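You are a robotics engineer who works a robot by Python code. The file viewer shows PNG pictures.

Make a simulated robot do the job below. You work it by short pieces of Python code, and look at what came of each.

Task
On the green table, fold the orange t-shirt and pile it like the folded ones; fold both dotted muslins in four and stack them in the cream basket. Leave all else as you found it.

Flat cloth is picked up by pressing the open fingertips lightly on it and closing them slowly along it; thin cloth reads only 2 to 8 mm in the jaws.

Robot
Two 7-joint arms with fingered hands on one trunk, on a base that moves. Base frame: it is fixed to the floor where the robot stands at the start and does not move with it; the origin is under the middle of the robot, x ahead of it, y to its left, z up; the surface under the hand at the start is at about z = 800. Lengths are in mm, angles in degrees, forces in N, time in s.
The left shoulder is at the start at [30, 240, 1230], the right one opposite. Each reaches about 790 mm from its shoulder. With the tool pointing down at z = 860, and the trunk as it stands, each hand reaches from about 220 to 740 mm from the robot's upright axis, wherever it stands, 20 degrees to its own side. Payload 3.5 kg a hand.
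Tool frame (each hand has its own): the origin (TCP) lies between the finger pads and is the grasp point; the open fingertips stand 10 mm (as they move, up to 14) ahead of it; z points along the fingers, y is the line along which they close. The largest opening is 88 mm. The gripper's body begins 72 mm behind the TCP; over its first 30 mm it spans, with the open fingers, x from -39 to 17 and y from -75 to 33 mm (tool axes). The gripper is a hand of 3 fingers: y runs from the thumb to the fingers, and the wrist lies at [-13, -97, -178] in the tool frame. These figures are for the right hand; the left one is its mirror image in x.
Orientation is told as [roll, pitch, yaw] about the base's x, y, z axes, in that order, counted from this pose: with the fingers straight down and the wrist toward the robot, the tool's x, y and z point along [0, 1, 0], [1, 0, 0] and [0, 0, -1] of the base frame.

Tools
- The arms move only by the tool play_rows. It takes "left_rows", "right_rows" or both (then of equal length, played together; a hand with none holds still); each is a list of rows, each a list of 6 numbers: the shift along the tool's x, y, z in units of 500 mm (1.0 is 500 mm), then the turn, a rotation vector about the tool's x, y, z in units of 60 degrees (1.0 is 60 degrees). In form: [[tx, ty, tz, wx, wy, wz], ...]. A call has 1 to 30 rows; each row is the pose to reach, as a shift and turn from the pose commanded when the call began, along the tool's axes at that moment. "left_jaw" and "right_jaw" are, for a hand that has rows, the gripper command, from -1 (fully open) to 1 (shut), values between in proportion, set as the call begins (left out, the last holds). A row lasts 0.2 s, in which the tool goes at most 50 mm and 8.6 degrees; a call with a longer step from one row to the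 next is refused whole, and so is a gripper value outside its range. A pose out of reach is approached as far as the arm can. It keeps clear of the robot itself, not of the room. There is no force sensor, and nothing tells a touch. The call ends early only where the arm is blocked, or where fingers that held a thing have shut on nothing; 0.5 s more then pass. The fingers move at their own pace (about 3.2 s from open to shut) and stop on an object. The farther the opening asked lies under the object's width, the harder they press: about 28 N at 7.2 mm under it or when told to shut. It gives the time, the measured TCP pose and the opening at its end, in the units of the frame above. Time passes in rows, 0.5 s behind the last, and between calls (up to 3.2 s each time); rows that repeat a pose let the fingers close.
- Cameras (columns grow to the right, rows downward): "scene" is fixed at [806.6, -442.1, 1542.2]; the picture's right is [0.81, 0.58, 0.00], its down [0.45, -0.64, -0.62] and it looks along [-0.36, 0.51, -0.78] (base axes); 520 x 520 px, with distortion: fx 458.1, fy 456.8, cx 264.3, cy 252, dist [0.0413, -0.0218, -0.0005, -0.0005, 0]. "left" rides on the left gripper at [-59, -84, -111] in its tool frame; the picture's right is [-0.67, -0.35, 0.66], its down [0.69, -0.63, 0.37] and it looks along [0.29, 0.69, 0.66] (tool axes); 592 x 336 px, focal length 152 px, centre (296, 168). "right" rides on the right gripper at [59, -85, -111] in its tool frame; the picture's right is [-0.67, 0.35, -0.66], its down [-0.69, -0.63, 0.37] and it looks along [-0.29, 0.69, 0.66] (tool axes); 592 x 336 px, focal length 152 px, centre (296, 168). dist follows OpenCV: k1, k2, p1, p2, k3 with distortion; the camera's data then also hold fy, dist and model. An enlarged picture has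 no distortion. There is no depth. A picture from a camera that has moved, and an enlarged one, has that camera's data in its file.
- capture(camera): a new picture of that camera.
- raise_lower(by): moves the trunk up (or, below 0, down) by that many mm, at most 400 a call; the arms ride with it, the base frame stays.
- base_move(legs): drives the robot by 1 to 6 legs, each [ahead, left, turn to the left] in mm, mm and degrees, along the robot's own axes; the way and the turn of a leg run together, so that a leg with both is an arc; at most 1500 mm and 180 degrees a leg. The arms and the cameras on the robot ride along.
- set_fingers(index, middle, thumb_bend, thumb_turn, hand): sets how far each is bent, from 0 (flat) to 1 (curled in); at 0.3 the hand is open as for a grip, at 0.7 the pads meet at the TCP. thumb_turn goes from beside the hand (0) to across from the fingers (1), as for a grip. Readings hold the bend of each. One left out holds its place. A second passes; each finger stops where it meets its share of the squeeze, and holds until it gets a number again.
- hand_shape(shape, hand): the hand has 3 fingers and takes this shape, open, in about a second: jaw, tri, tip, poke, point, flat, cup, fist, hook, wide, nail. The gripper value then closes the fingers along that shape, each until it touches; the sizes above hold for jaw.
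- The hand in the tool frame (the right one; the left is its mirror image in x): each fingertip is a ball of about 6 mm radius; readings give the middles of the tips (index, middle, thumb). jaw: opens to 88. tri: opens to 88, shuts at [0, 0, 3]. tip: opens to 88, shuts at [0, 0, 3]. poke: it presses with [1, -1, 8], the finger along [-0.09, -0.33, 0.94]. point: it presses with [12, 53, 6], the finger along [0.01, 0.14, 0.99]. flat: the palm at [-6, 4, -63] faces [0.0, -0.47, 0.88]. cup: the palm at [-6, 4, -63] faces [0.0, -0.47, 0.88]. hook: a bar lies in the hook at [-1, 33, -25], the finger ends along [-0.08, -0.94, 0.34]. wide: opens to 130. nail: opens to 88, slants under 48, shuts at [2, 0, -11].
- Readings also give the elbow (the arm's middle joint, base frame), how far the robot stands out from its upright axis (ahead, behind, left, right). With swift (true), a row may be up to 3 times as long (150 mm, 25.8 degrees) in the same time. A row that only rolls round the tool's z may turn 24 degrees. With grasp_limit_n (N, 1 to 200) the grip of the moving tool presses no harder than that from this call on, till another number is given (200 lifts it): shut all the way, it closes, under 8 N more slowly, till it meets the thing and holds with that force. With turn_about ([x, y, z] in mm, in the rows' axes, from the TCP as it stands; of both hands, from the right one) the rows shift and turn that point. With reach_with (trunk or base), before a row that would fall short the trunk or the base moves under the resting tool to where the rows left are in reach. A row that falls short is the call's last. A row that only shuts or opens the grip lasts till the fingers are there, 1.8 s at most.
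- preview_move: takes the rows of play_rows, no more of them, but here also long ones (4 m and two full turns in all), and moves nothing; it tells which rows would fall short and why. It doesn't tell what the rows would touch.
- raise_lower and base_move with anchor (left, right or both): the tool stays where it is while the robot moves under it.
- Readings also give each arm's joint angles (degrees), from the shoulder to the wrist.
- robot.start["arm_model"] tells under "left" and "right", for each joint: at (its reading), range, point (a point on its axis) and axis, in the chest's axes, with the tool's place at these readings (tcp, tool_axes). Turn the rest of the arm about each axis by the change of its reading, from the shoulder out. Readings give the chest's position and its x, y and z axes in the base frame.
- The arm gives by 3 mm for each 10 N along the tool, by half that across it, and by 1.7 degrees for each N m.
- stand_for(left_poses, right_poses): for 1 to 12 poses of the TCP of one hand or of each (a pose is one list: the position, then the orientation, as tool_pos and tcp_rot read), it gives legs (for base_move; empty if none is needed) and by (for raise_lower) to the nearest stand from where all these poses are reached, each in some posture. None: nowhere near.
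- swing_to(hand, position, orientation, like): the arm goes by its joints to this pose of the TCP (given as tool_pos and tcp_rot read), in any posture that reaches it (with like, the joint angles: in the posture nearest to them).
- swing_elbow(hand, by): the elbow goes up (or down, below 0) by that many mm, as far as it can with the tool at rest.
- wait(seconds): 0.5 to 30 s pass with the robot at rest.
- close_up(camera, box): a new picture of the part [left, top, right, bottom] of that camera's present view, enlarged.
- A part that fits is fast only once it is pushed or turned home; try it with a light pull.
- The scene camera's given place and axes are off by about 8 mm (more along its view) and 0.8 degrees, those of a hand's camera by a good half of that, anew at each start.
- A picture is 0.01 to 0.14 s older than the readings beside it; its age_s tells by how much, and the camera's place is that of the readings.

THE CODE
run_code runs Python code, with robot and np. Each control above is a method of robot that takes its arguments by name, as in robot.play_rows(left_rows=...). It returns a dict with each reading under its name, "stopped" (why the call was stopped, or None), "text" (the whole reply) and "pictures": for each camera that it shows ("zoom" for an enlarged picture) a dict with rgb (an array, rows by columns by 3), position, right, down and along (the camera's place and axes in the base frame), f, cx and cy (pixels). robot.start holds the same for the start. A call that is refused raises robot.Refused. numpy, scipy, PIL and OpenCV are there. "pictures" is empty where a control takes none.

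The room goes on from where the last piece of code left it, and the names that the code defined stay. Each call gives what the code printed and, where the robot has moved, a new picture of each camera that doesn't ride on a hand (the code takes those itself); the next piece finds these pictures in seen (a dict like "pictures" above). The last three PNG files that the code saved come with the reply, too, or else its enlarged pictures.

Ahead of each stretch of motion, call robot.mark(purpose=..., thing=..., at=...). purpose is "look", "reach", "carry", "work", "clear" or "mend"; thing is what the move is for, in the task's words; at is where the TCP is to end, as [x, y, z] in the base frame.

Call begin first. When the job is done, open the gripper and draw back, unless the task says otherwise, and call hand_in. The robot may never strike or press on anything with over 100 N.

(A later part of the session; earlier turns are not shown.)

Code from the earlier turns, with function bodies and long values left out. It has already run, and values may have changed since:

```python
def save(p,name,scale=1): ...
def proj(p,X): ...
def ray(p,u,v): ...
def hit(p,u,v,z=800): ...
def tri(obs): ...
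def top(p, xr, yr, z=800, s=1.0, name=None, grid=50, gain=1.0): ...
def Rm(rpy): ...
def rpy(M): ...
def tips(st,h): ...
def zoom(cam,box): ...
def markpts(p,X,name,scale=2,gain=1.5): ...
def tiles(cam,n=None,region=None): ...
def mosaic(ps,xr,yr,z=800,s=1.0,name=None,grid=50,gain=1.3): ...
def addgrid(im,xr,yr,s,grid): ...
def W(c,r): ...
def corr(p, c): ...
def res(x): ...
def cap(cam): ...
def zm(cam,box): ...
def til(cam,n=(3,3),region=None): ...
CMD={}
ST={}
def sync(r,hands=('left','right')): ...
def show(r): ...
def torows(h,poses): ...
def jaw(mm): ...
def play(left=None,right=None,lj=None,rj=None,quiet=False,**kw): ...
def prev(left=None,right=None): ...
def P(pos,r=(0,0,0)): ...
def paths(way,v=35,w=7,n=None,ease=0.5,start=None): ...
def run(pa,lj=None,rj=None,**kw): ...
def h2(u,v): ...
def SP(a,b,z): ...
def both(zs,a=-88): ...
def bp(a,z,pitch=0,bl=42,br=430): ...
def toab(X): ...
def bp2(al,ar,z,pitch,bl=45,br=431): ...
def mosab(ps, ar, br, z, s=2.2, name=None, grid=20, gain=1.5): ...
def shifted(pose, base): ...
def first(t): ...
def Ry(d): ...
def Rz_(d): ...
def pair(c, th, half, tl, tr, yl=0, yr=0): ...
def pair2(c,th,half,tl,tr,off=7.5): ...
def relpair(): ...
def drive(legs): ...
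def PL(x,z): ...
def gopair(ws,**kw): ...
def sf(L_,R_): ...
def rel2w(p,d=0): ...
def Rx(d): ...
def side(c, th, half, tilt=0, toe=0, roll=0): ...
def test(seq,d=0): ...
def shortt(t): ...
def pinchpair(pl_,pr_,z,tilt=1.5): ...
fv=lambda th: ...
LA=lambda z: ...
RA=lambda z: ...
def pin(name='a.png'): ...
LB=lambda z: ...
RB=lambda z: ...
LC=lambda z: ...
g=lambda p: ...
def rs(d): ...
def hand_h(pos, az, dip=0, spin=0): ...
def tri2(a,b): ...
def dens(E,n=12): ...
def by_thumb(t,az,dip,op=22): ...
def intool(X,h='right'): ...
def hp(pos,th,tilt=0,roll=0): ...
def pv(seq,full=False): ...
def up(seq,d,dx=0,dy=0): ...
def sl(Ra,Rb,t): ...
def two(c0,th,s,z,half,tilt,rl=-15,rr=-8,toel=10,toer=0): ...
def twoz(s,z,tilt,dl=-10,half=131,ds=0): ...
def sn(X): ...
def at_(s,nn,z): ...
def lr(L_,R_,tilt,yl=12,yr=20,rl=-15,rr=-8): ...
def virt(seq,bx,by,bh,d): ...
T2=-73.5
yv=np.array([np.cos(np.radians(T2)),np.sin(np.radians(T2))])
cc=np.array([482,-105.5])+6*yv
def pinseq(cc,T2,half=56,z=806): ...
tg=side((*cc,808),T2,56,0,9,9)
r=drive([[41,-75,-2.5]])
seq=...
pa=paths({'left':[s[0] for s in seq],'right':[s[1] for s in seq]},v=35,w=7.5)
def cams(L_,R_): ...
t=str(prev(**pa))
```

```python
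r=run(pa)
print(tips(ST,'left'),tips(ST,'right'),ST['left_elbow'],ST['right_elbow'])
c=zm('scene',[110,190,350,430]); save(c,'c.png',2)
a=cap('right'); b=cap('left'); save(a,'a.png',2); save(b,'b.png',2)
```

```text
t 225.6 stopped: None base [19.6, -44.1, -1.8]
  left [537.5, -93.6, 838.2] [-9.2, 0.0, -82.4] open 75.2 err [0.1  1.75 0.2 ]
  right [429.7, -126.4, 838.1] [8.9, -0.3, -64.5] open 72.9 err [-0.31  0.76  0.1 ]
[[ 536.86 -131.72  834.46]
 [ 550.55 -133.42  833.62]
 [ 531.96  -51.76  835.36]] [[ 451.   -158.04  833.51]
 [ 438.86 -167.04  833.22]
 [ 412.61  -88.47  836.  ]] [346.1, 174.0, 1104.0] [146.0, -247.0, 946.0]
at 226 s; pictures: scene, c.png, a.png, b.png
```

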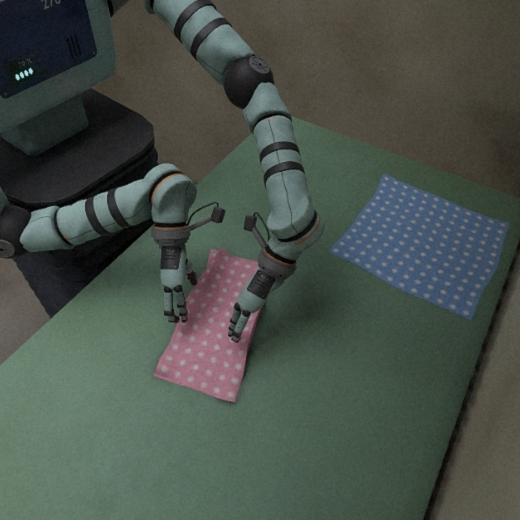

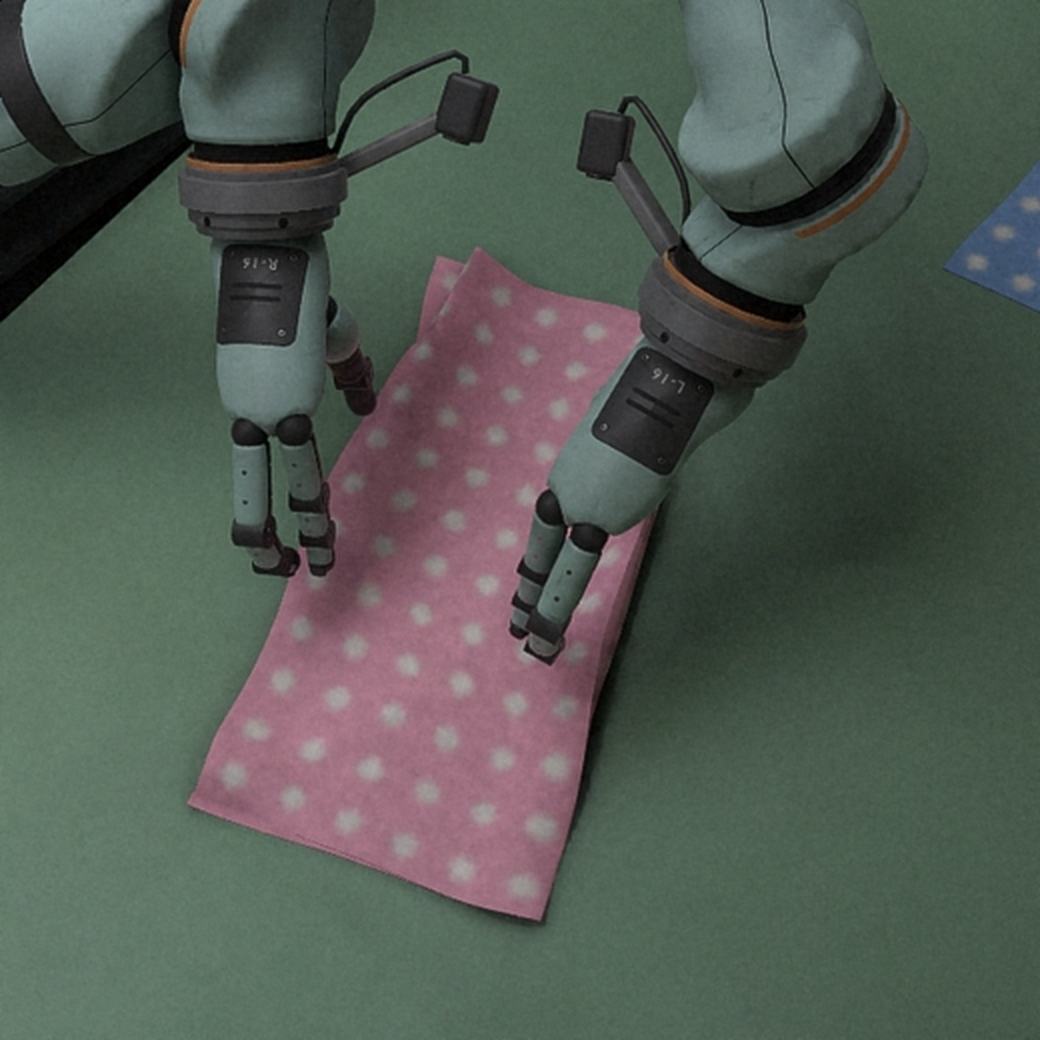

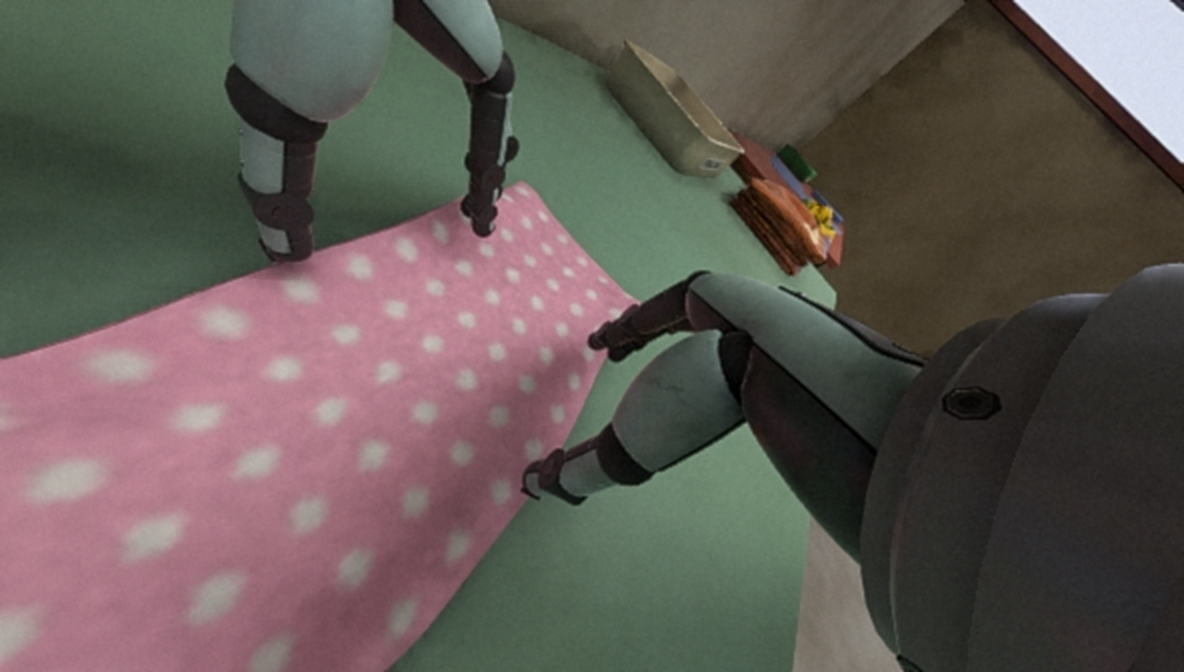

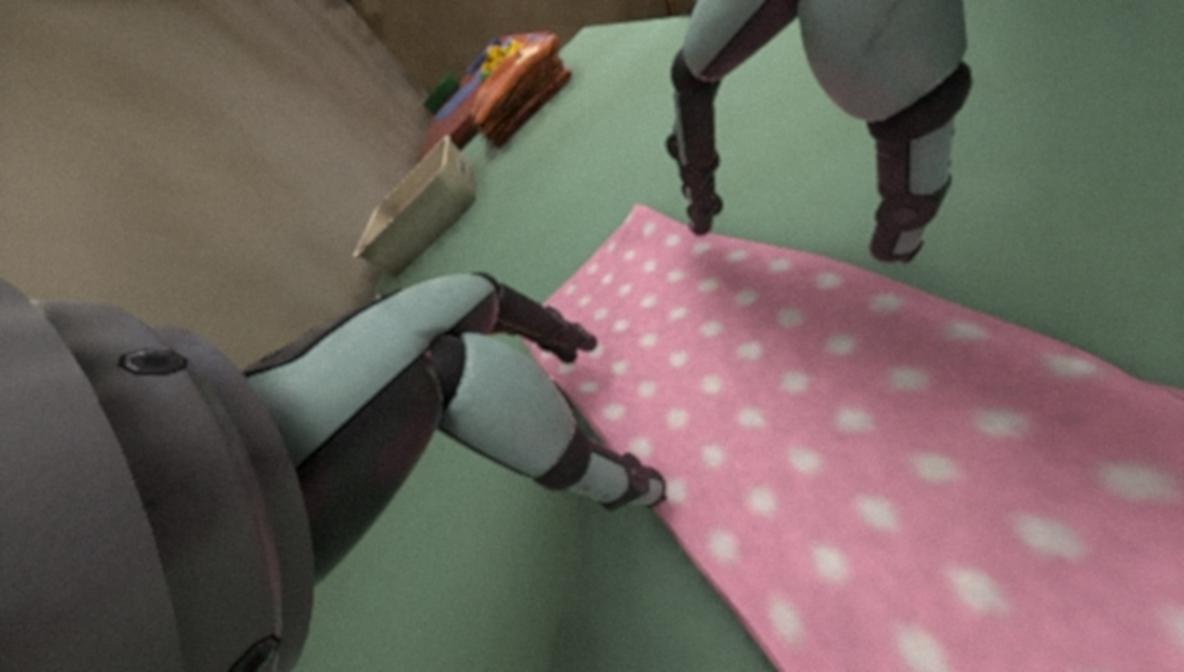

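```python
from PIL import Image, ImageDraw
def plot_on(ps,xr,yr,z,s,name,pts):
    mosaic(ps,xr,yr,z=z,s=s,name=name,grid=50)
    im=Image.open(name).convert('RGB'); d=ImageDraw.Draw(im)
    for X in pts:
        px=(yr[1]-X[1])*s; py=(xr[1]-X[0])*s
        d.ellipse([px-6*s,py-6*s,px+6*s,py+6*s],outline=(0,0,255),width=2)
    im.save(name)
pts=list(tips(ST,'left'))+list(tips(ST,'right'))+[ST['left_tool_pos'],ST['right_tool_pos']]
plot_on([a],(370,620),(-270,40),806,3,'a.png',pts)
plot_on([b],(370,620),(-270,40),806,3,'b.png',pts)
```

```text
at 226 s; pictures: a.png, b.png
```

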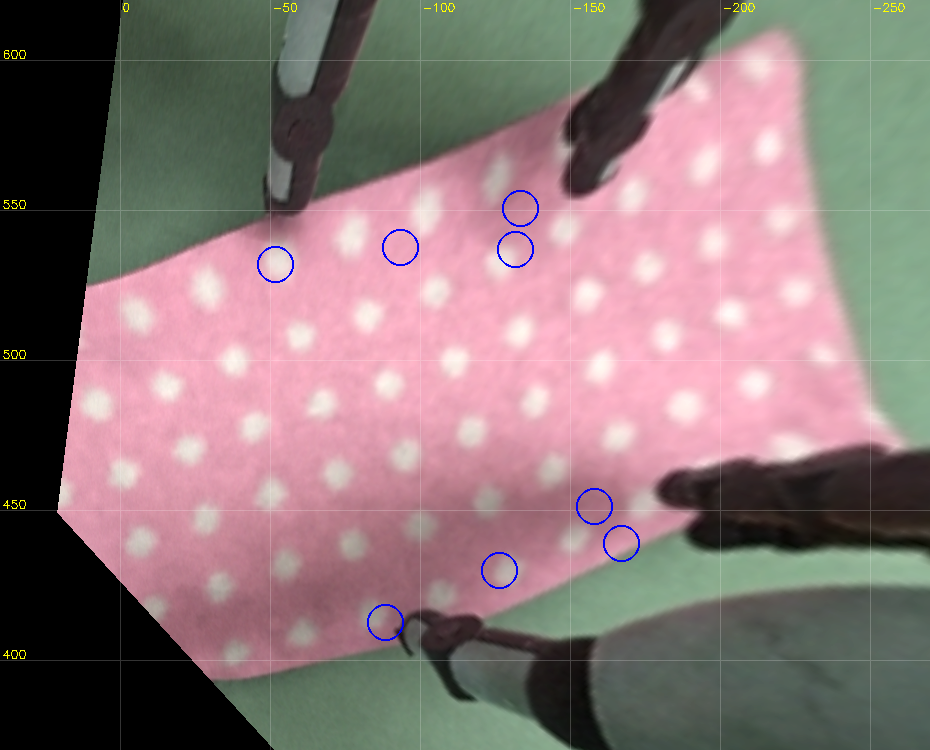

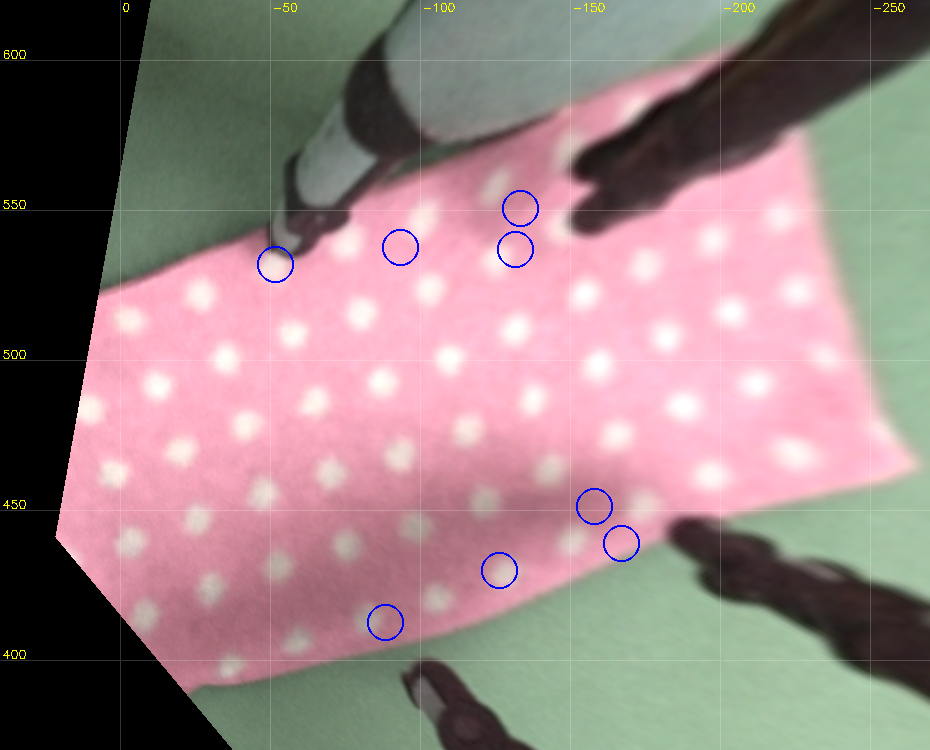

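```python
eL=np.array(ST['left_tool_pos'])-CMD['left'][0]; eR=np.array(ST['right_tool_pos'])-CMD['right'][0]; print(eL,eR)
RLs,RRs=[x[1] for x in side((0,0,0),T2,50,1.5,9,9)]
pL=np.array([537.5,-91,0])-eL*[1,1,0]; pR=np.array([442.2,-120.3,0])-eR*[1,1,0]
seq=[((pL+[0,0,z],RLs),(pR+[0,0,z],RRs)) for z in (822,808.5)]
pa=paths({'left':[s[0] for s in seq],'right':[s[1] for s in seq]},v=9)
t=str(prev(**pa)); print(len(pa['left']),t[:40])
if t.startswith('every'):
    r=run(pa)
    print(tips(ST,'left'),tips(ST,'right'))
```

```text
[0.1  1.75 0.2 ] [-0.31  0.76  0.1 ]
5 every row is in reach
left fingertips at
t 227.1 stopped: None base [19.6, -44.1, -1.8]
  left [537.2, -91.2, 811.2] [-8.6, -1.4, -82.3] open 74.8 err [-0.2   1.55  2.7 ]
  right [442.0, -120.5, 811.3] [9.0, -1.6, -64.6] open 72.7 err [-0.51  0.56  2.8 ]
[[ 536.88 -131.79  808.2 ]
 [ 550.38 -131.09  807.7 ]
 [ 531.63  -49.45  807.33]] [[ 464.91 -153.91  808.06]
 [ 451.68 -161.5   808.82]
 [ 424.62  -81.9   807.92]]
at 227 s; pictures: scene
```

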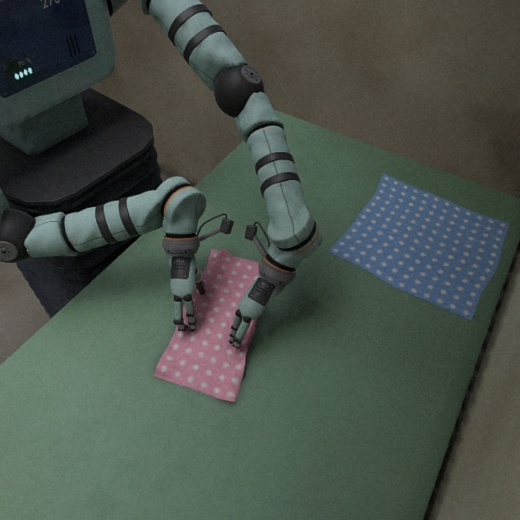

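```python
pa={'left':[CMD['left']]*10,'right':[CMD['right']]*10}
r=run(pa,lj=1.0,rj=1.0)
print(ST['left_fingertips'],ST['right_fingertips'])
c=zm('scene',[140,230,300,410]); save(c,'c.png',2)
a=cap('right'); b=cap('left'); save(a,'a.png',2); save(b,'b.png',2)
```

```text
t 233.5 stopped: None base [19.6, -44.1, -1.8]
  left [536.5, -91.5, 812.1] [-8.5, -1.7, -82.6] open 6.7 err [-0.9   1.25  3.6 ]
  right [442.7, -119.7, 811.7] [9.1, -1.4, -64.4] open 5.9 err [0.19 1.36 3.2 ]
[[-4.4, 17.1, 2.1], [10.4, -1.2, 3.1], [-5.2, -2.1, 0.0]] [[4.9, 15.9, 1.5], [-10.0, -3.5, 2.6], [4.9, 1.3, -0.6]]
at 236 s; pictures: scene, c.png, a.png, b.png
```

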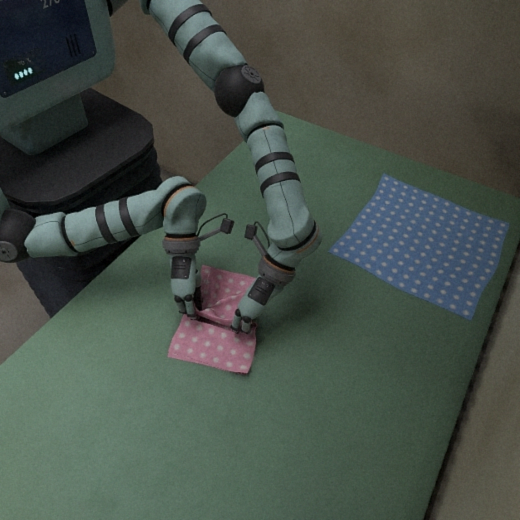

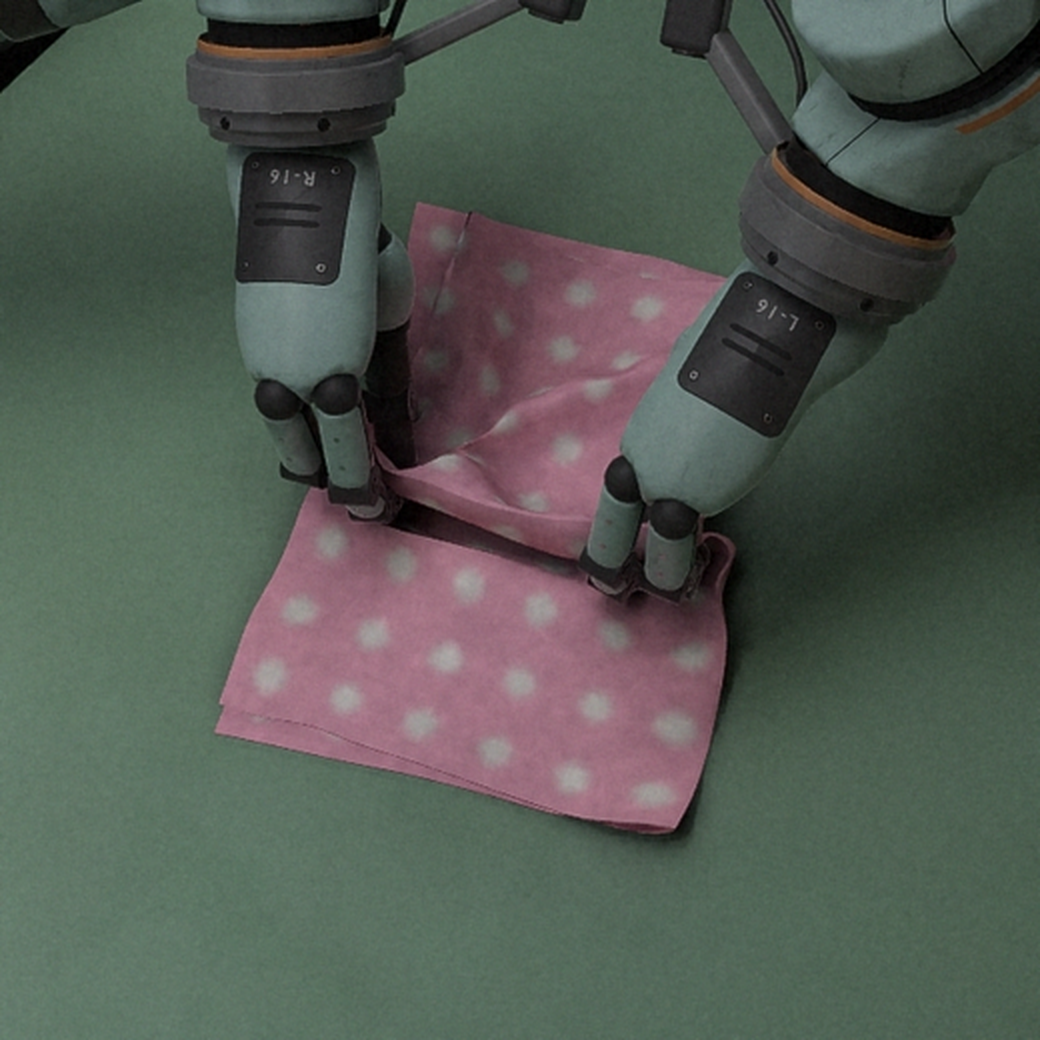

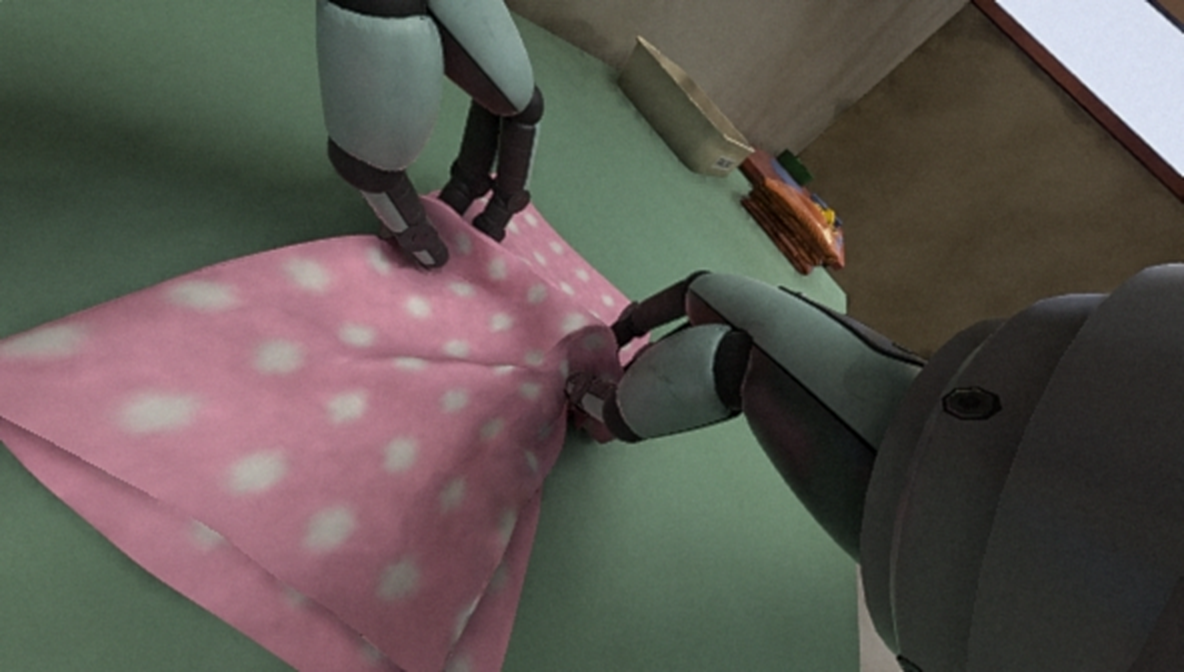

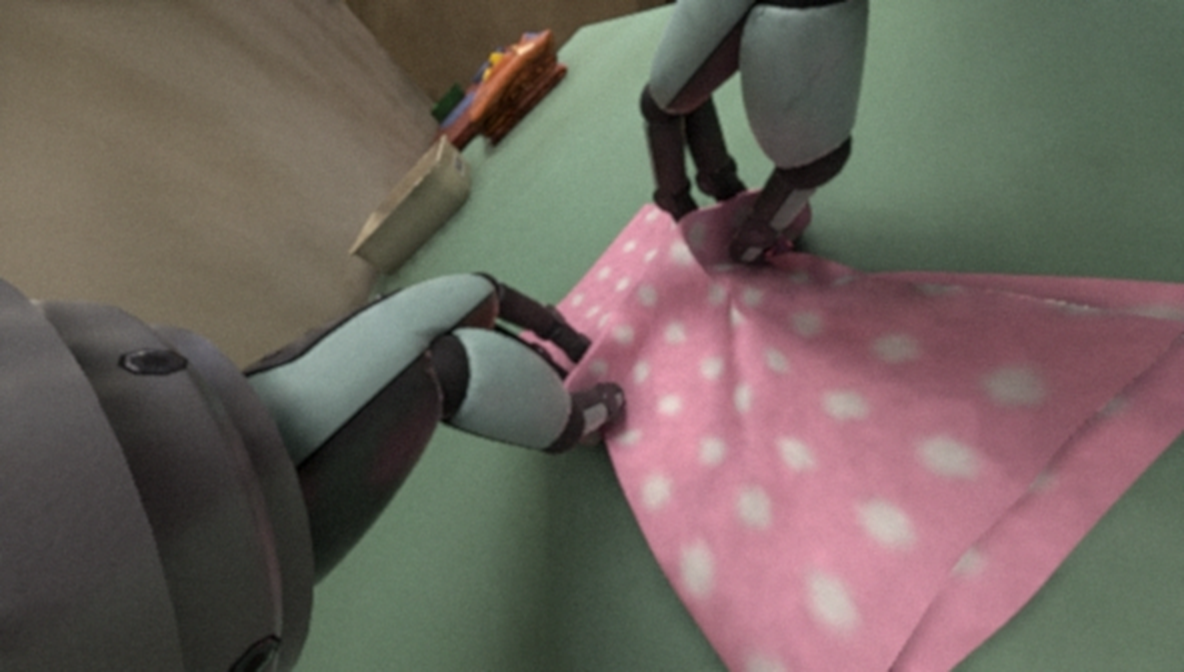

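```python
(pl0,Rl0),(pr0,Rr0)=CMD['left'],CMD['right']
seq=[((pl0+[0,0,dz],Rl0),(pr0+[0,0,dz],Rr0)) for dz in (25,85)]
pa=paths({'left':[s[0] for s in seq],'right':[s[1] for s in seq]},v=14)
t=str(prev(**pa)); print(len(pa['left']),t[:40])
robot.mark(purpose='work',thing='pink dotted muslin',at=[round(float(v)) for v in seq[-1][1][0]])
if t.startswith('every'):
    r=run(pa)
    print(ST['left_fingertips'],ST['right_fingertips'])
    c=zm('scene',[130,210,300,400]); save(c,'c.png',2)
    a=cap('right'); b=cap('left'); save(a,'a.png',2); save(b,'b.png',2)
```

```text
8 every row is in reach
left fingertips at
t 242.0 stopped: None base [19.6, -44.1, -1.8]
  left [537.0, -91.3, 893.7] [-8.7, -1.6, -82.5] open 6.1 err [-0.4   1.45  0.2 ]
  right [442.4, -120.4, 893.6] [8.9, -1.4, -64.5] open 6.1 err [-0.11  0.66  0.1 ]
[[-3.4, 18.0, 1.9], [10.4, -1.2, 3.1], [-4.8, 2.4, -1.9]] [[5.1, 18.0, 1.4], [-9.4, -7.3, 0.3], [5.3, 6.0, -2.5]]
at 242 s; pictures: scene, c.png, a.png, b.png
```

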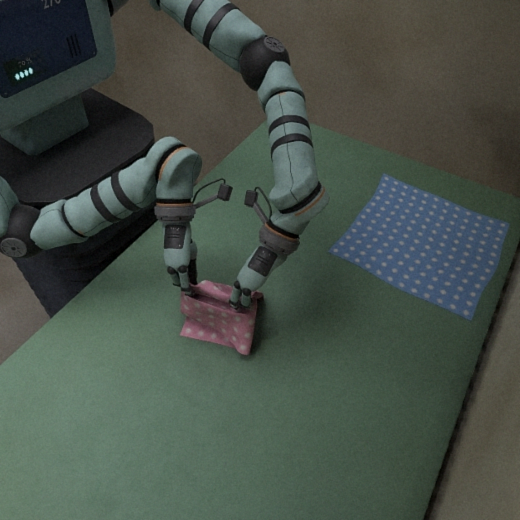

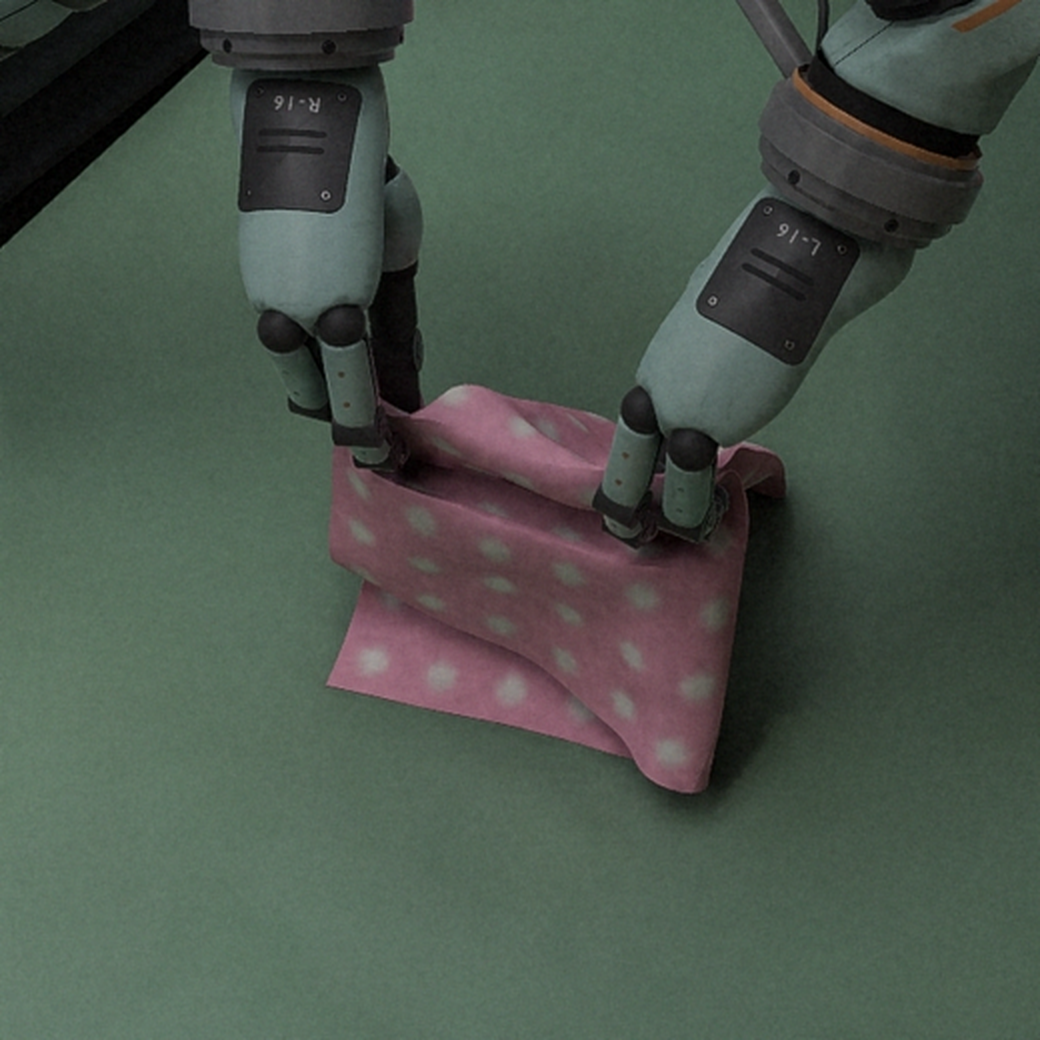

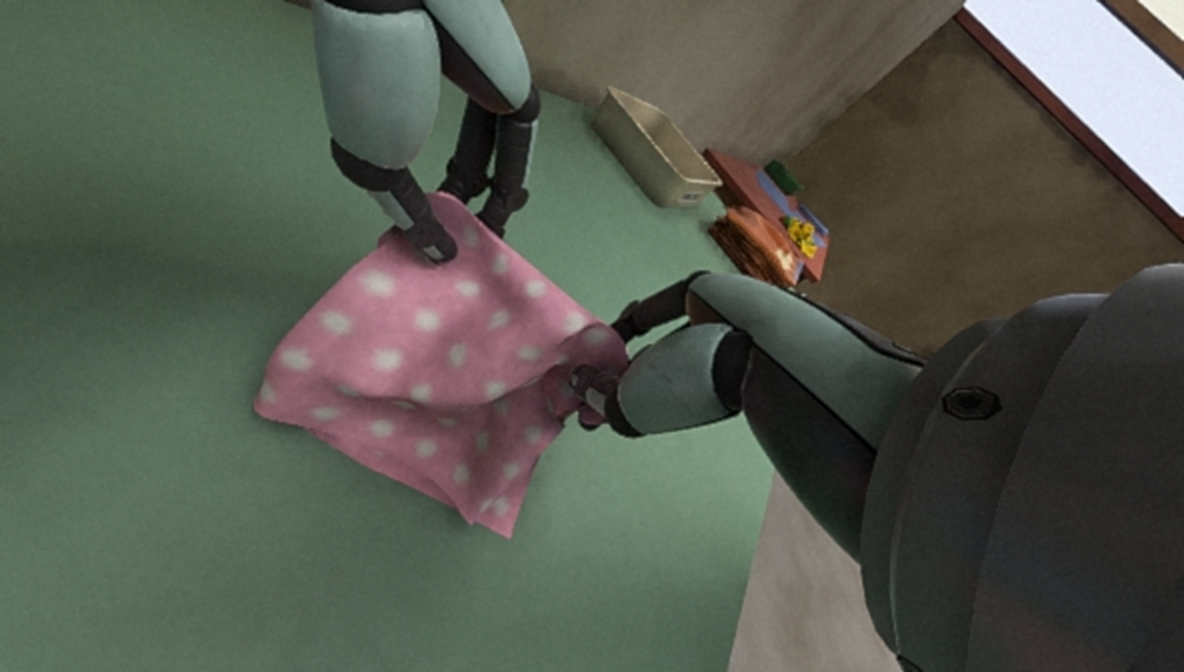

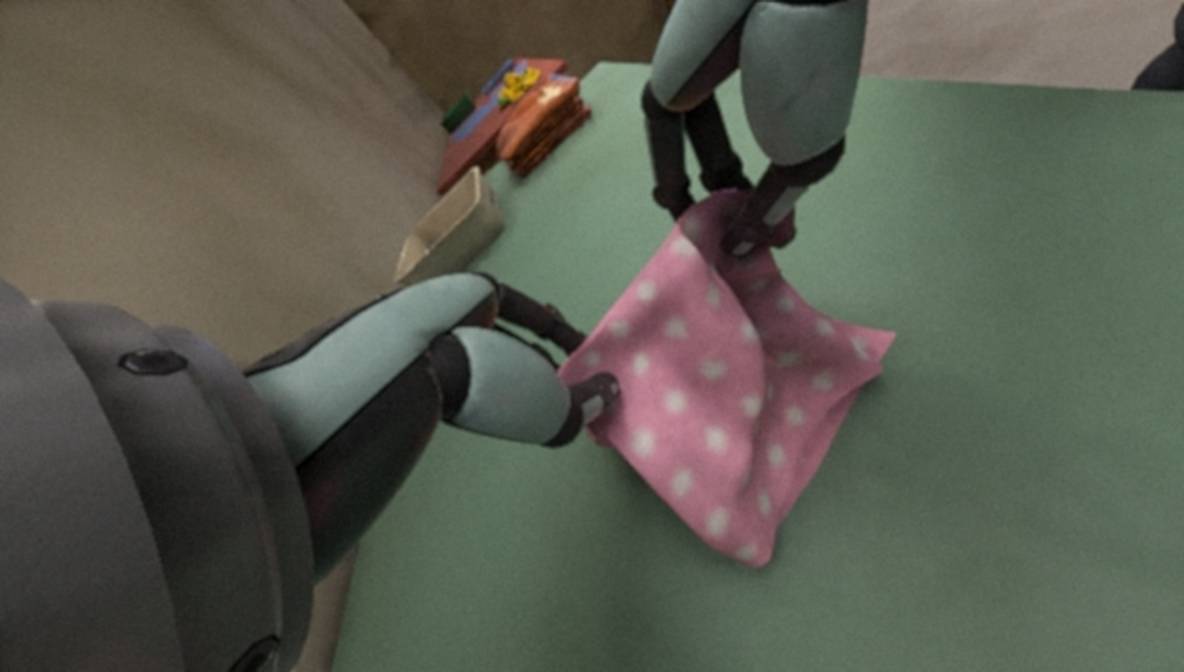

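```python
def rigid(pair,dth,shift,c=None):
    (pl_,Rl_),(pr_,Rr_)=pair
    c=(pl_+pr_)/2 if c is None else c
    Q=Rz_(dth)
    return ((c+Q@(pl_-c)+shift,Q@Rl_),(c+Q@(pr_-c)+shift,Q@Rr_))
cur=(CMD['left'],CMD['right'])
seq=[rigid(cur,4,np.array([0,0,45.])),rigid(cur,25,np.array([10,0,85.]))]
pa=paths({'left':[s[0] for s in seq],'right':[s[1] for s in seq]},v=18,w=6)
t=str(prev(**pa)); print(len(pa['left']),t[:200])
if t.startswith('every'):
    r=run(pa)
    print(ST['left_fingertips'],ST['right_fingertips'])
    c=zm('scene',[130,170,310,370]); save(c,'c.png',2)
    a=cap('right'); b=cap('left'); save(a,'a.png',2); save(b,'b.png',2)
```

```text
8 right hand would fall short: row 3 (row 3: the arm would meet the robot's body; short by 4.0 mm and 0.0 degrees; another posture of the arm reaches the last pose; with reach_with the robot looks for a
at 242 s; pictures: scene
```

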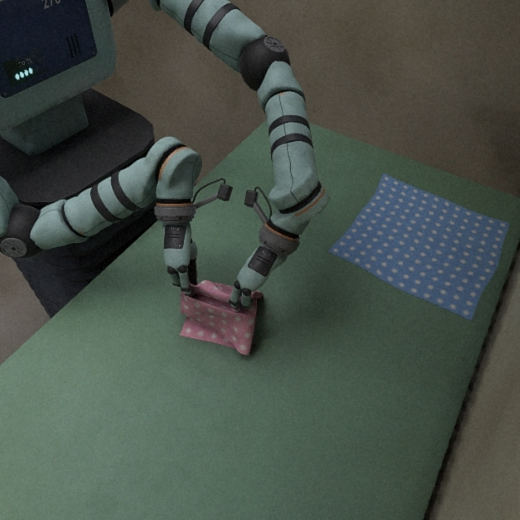

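```python
seq=[rigid(cur,9,np.array([6,-4,40.])),rigid(cur,28,np.array([20,-8,85.]))]
pa=paths({'left':[s[0] for s in seq],'right':[s[1] for s in seq]},v=18,w=6)
t=str(prev(**pa)); print(len(pa['left']),t[:200])
if t.startswith('every'):
    r=run(pa)
    print(ST['left_fingertips'],ST['right_fingertips'])
    c=zm('scene',[130,170,310,370]); save(c,'c.png',2)
    a=cap('right'); b=cap('left'); save(a,'a.png',2); save(b,'b.png',2)
```

```text
7 every row is in reach
left fingertips at the last pose, as now bent (base frame): [[552.0, -96.0, 978.0], [552.0, -73.0, 974.0], [543.0, -84.0, 982.0]]
right fingertips at the last pose, as now bent (
t 244.0 stopped: None base [19.6, -44.1, -1.8]
  left [545.0, -79.5, 978.5] [-9.0, -1.5, -54.7] open 5.7 err [-0.2   0.63  0.  ]
  right [474.6, -148.7, 979.1] [8.9, -1.5, -36.5] open 6.1 err [-0.11  0.97  0.6 ]
[[-3.4, 18.0, 1.9], [9.3, -2.1, 3.1], [-5.9, 3.6, -1.8]] [[5.1, 18.0, 1.4], [-9.4, -7.3, 0.3], [5.3, 6.0, -2.5]]
at 246 s; pictures: scene, c.png, a.png, b.png
```

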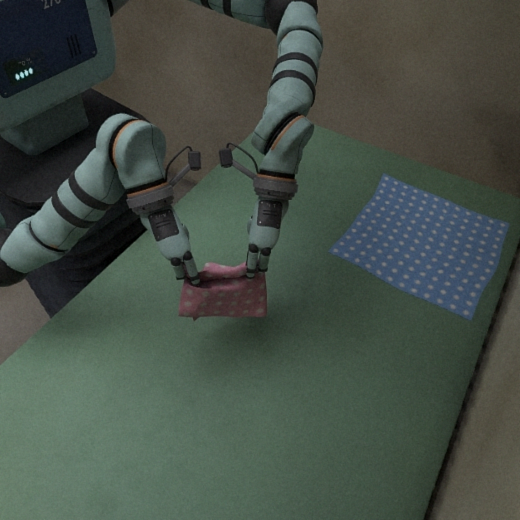

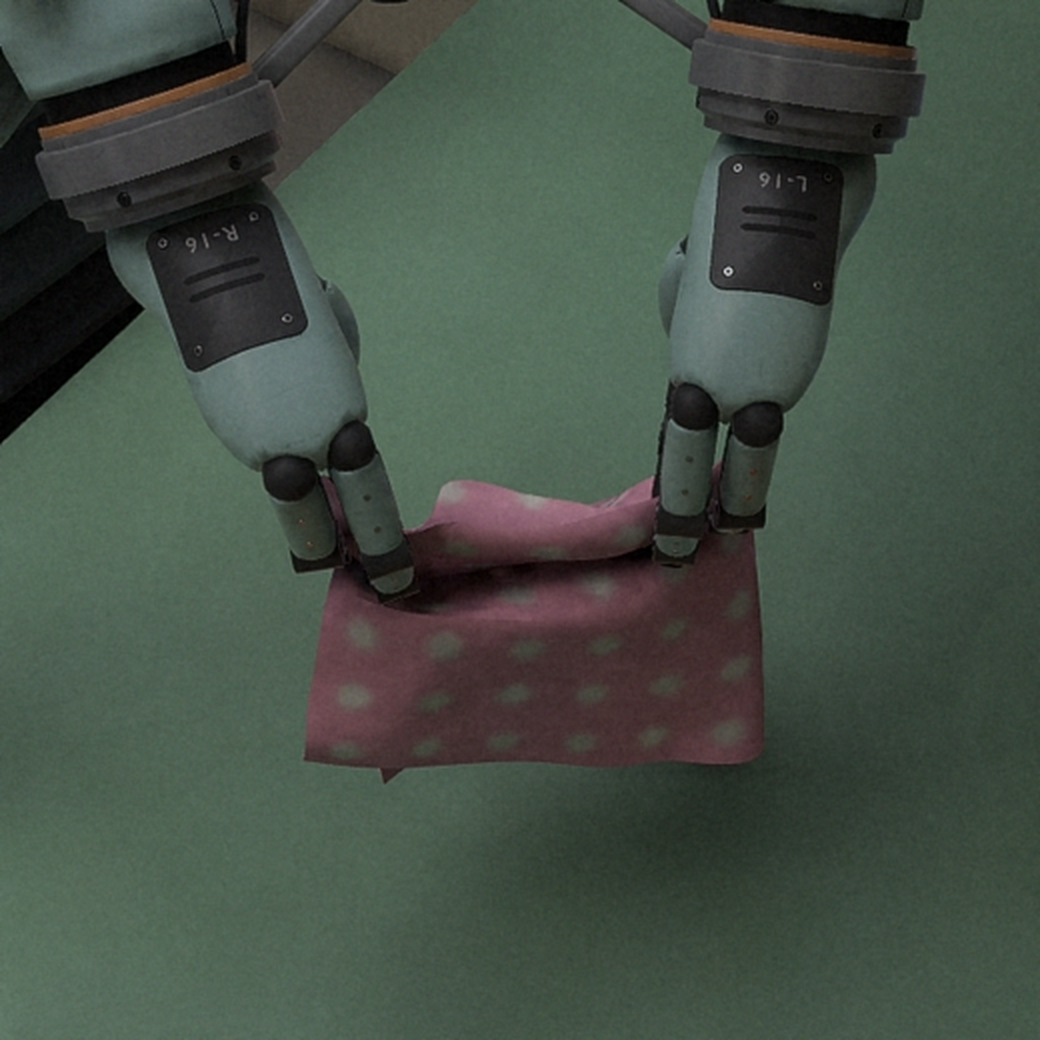

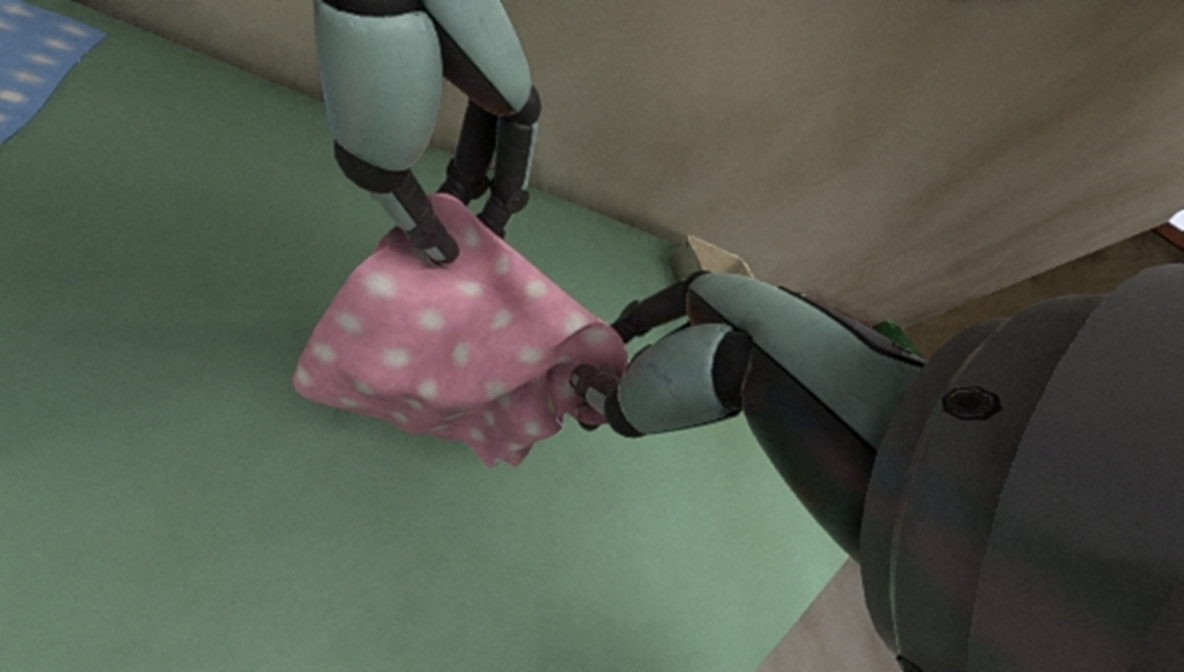

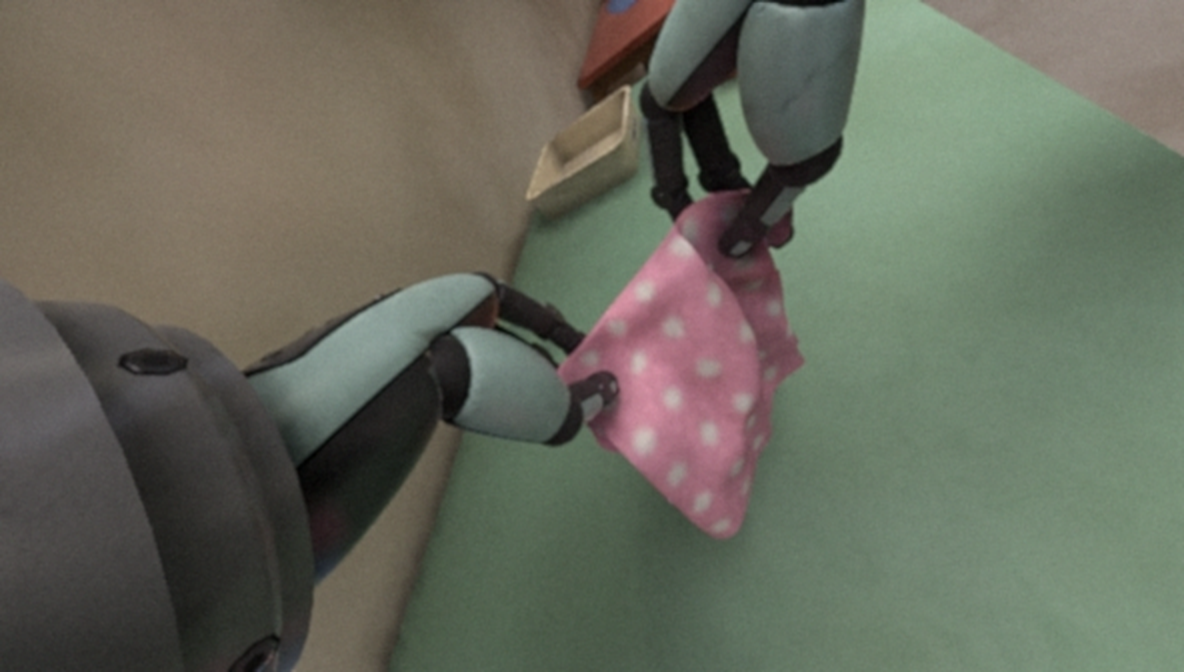

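```python
a1=zm('right',[130,85,330,245]); b1=zm('left',[265,85,425,280]); save(a1,'a.png',2); save(b1,'b.png',2)
ctr=(np.array(ST['left_tool_pos'])+np.array(ST['right_tool_pos']))/2
thn=T2+28; Q=Rz_(thn)
def loc(X): return np.round(Q.T@(np.array(X)-ctr))
X,e=tri([(a,*h2(296,385)),(b,*h2(725,537))]); print('thumb side far corner',loc(X),e)
X,e=tri([(a,*h2(303,377)),(b,*h2(720,524))]); print('thumb side far dot',loc(X),e)
```

```text
thumb side far corner [ -55.   62. -101.] [np.float64(1.041624665663663), np.float64(1.0416246656637262)]
thumb side far dot [-53.  57. -83.] [np.float64(0.3817868475357347), np.float64(0.38178684753574865)]
at 250 s; pictures: a.png, b.png
```

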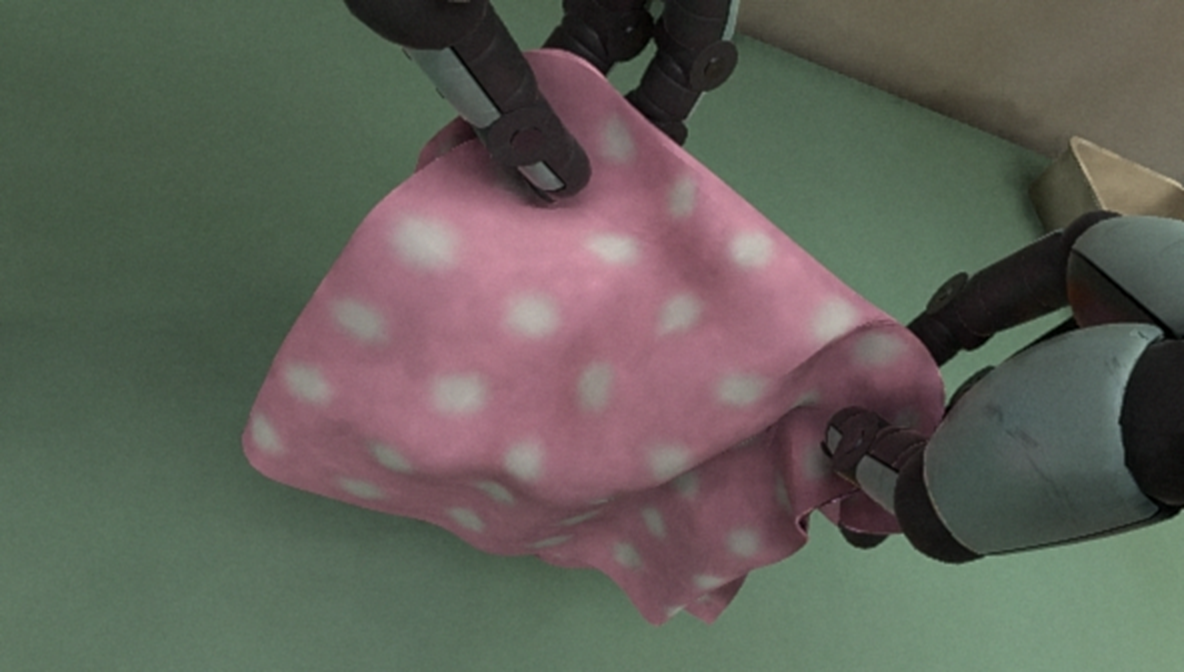

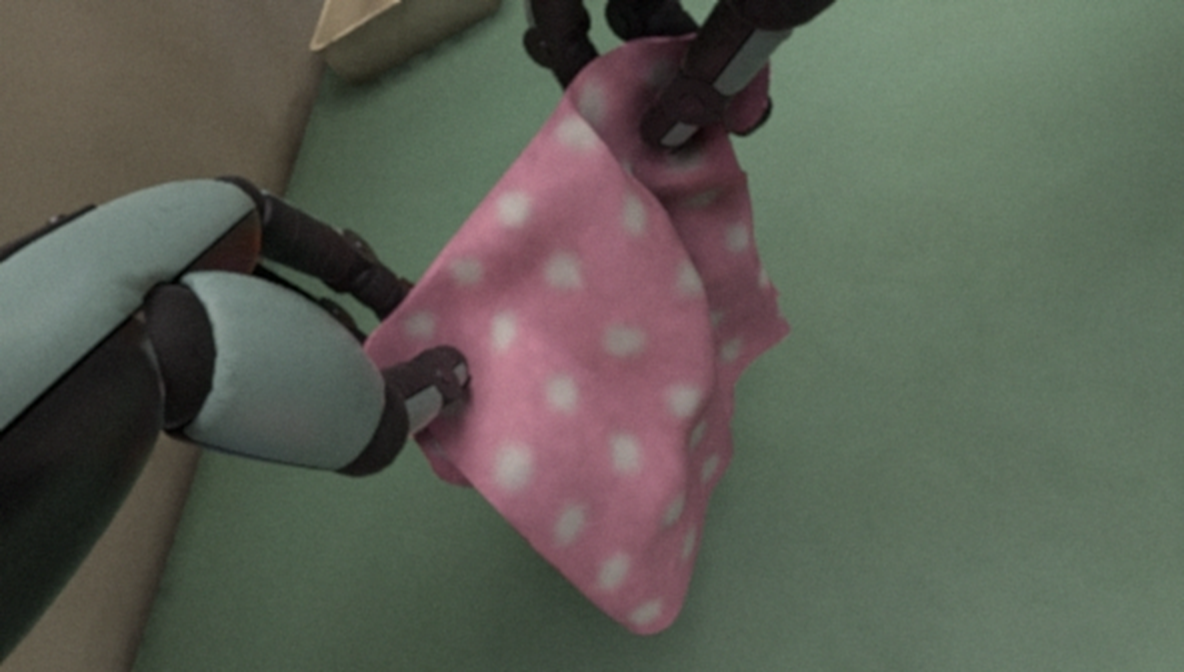

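```python
def mkpair(pair,th0,tilt0):
    (pl_,Rl_),(pr_,Rr_)=pair
    c=(pl_+pr_)/2; Q=Rz_(th0)@Ry(-tilt0)
    rel=[(Q.T@(p-c),Q.T@R) for p,R in pair]
    def f(cn,th,tilt):
        Qn=Rz_(th)@Ry(-tilt)
        return tuple((np.array(cn,float)+Qn@p,Qn@R) for p,R in rel)
    return f,rel
PK,rel=mkpair((CMD['left'],CMD['right']),thn,1.5); print([np.round(x[0],1) for x in rel])
BC=np.array([784,-697,0.]); BT=3.7
ub=np.array([np.cos(np.radians(BT)),np.sin(np.radians(BT)),0]); nb=np.array([-ub[1],ub[0],0])
def bk(s,z,tilt,nn=0,f=None): return (f or PK)(BC+s*ub+nn*nb+[0,0,z],BT,tilt)
lay=[bk(-100,1040,25),bk(20,1020,40),bk(80,985,44),bk(88,935,44),bk(55,905,38),bk(10,868,26),bk(-32,822,12)]
carry=[PK((560,-60,1090),-1.8,15)]
print(pv(carry))
for bx in (72,80):
  for d in (90,110,130):
    print(bx,d,pv(carry+virt(lay,bx,-742,3.7,d)))
```

```text
[array([-0.1, 49.5,  0. ]), array([  0.1, -49.5,  -0. ])]
OK
72 90 L 5 the arm is stretched 22.0 | R 5 the arm is stretched 23.0
72 110 L 5 the arm is stretched 9.0 | R 5 the arm is stretched 9.0
72 130 OK
80 90 R 5 the arm is stretched 6.0
80 110 OK
80 130 OK
at 250 s; pictures: scene
```

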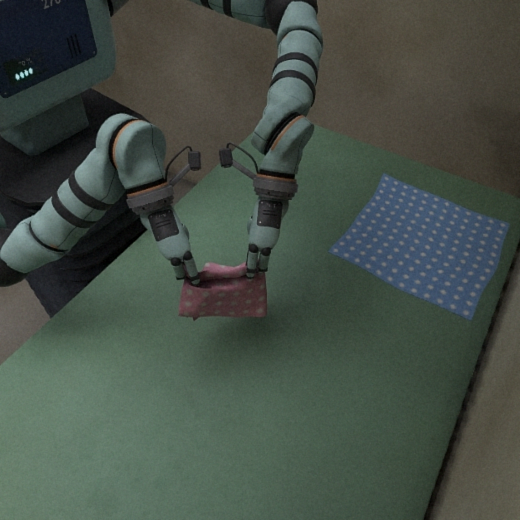

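```python
carry=[PK((535,-85,1010),-25,10),PK((590,-62,1045),-1.8,25)]
print(pv(carry+up([carry[-1]],120)))
pa=paths({'left':[s[0] for s in carry],'right':[s[1] for s in carry]},v=25,w=6)
t=str(prev(**pa)); print(len(pa['left']),t[:60])
if t.startswith('every'):
    robot.mark(purpose='carry',thing='pink dotted muslin',at=[round(float(v)) for v in lay[-1][1][0]])
    r=run(pa)
    print(ST['left_elbow'],ST['right_elbow'],ST['left_fingertips'],ST['right_fingertips'])
    c=zm('scene',[200,160,380,360]); save(c,'c.png',2)
    a=cap('right'); save(a,'a.png',2)
```

```text
OK
10 every row is in reach
left fingertips at the last pose, as n
t 252.6 stopped: None base [19.6, -44.1, -1.8]
  left [590.8, -11.6, 1045.4] [-5.0, -24.6, -11.9] open 5.9 err [-0.67  0.91  0.44]
  right [588.8, -110.8, 1045.4] [4.5, -24.8, 8.2] open 6.1 err [0.27 0.69 0.36]
[344.0, 321.0, 1183.0] [299.0, -408.0, 1103.0] [[-4.2, 19.0, 1.9], [9.3, -2.1, 3.1], [-6.2, 3.8, -2.6]] [[5.1, 18.0, 1.4], [-9.4, -7.3, 0.3], [5.3, 6.0, -2.5]]
at 253 s; pictures: scene, c.png, a.png
```

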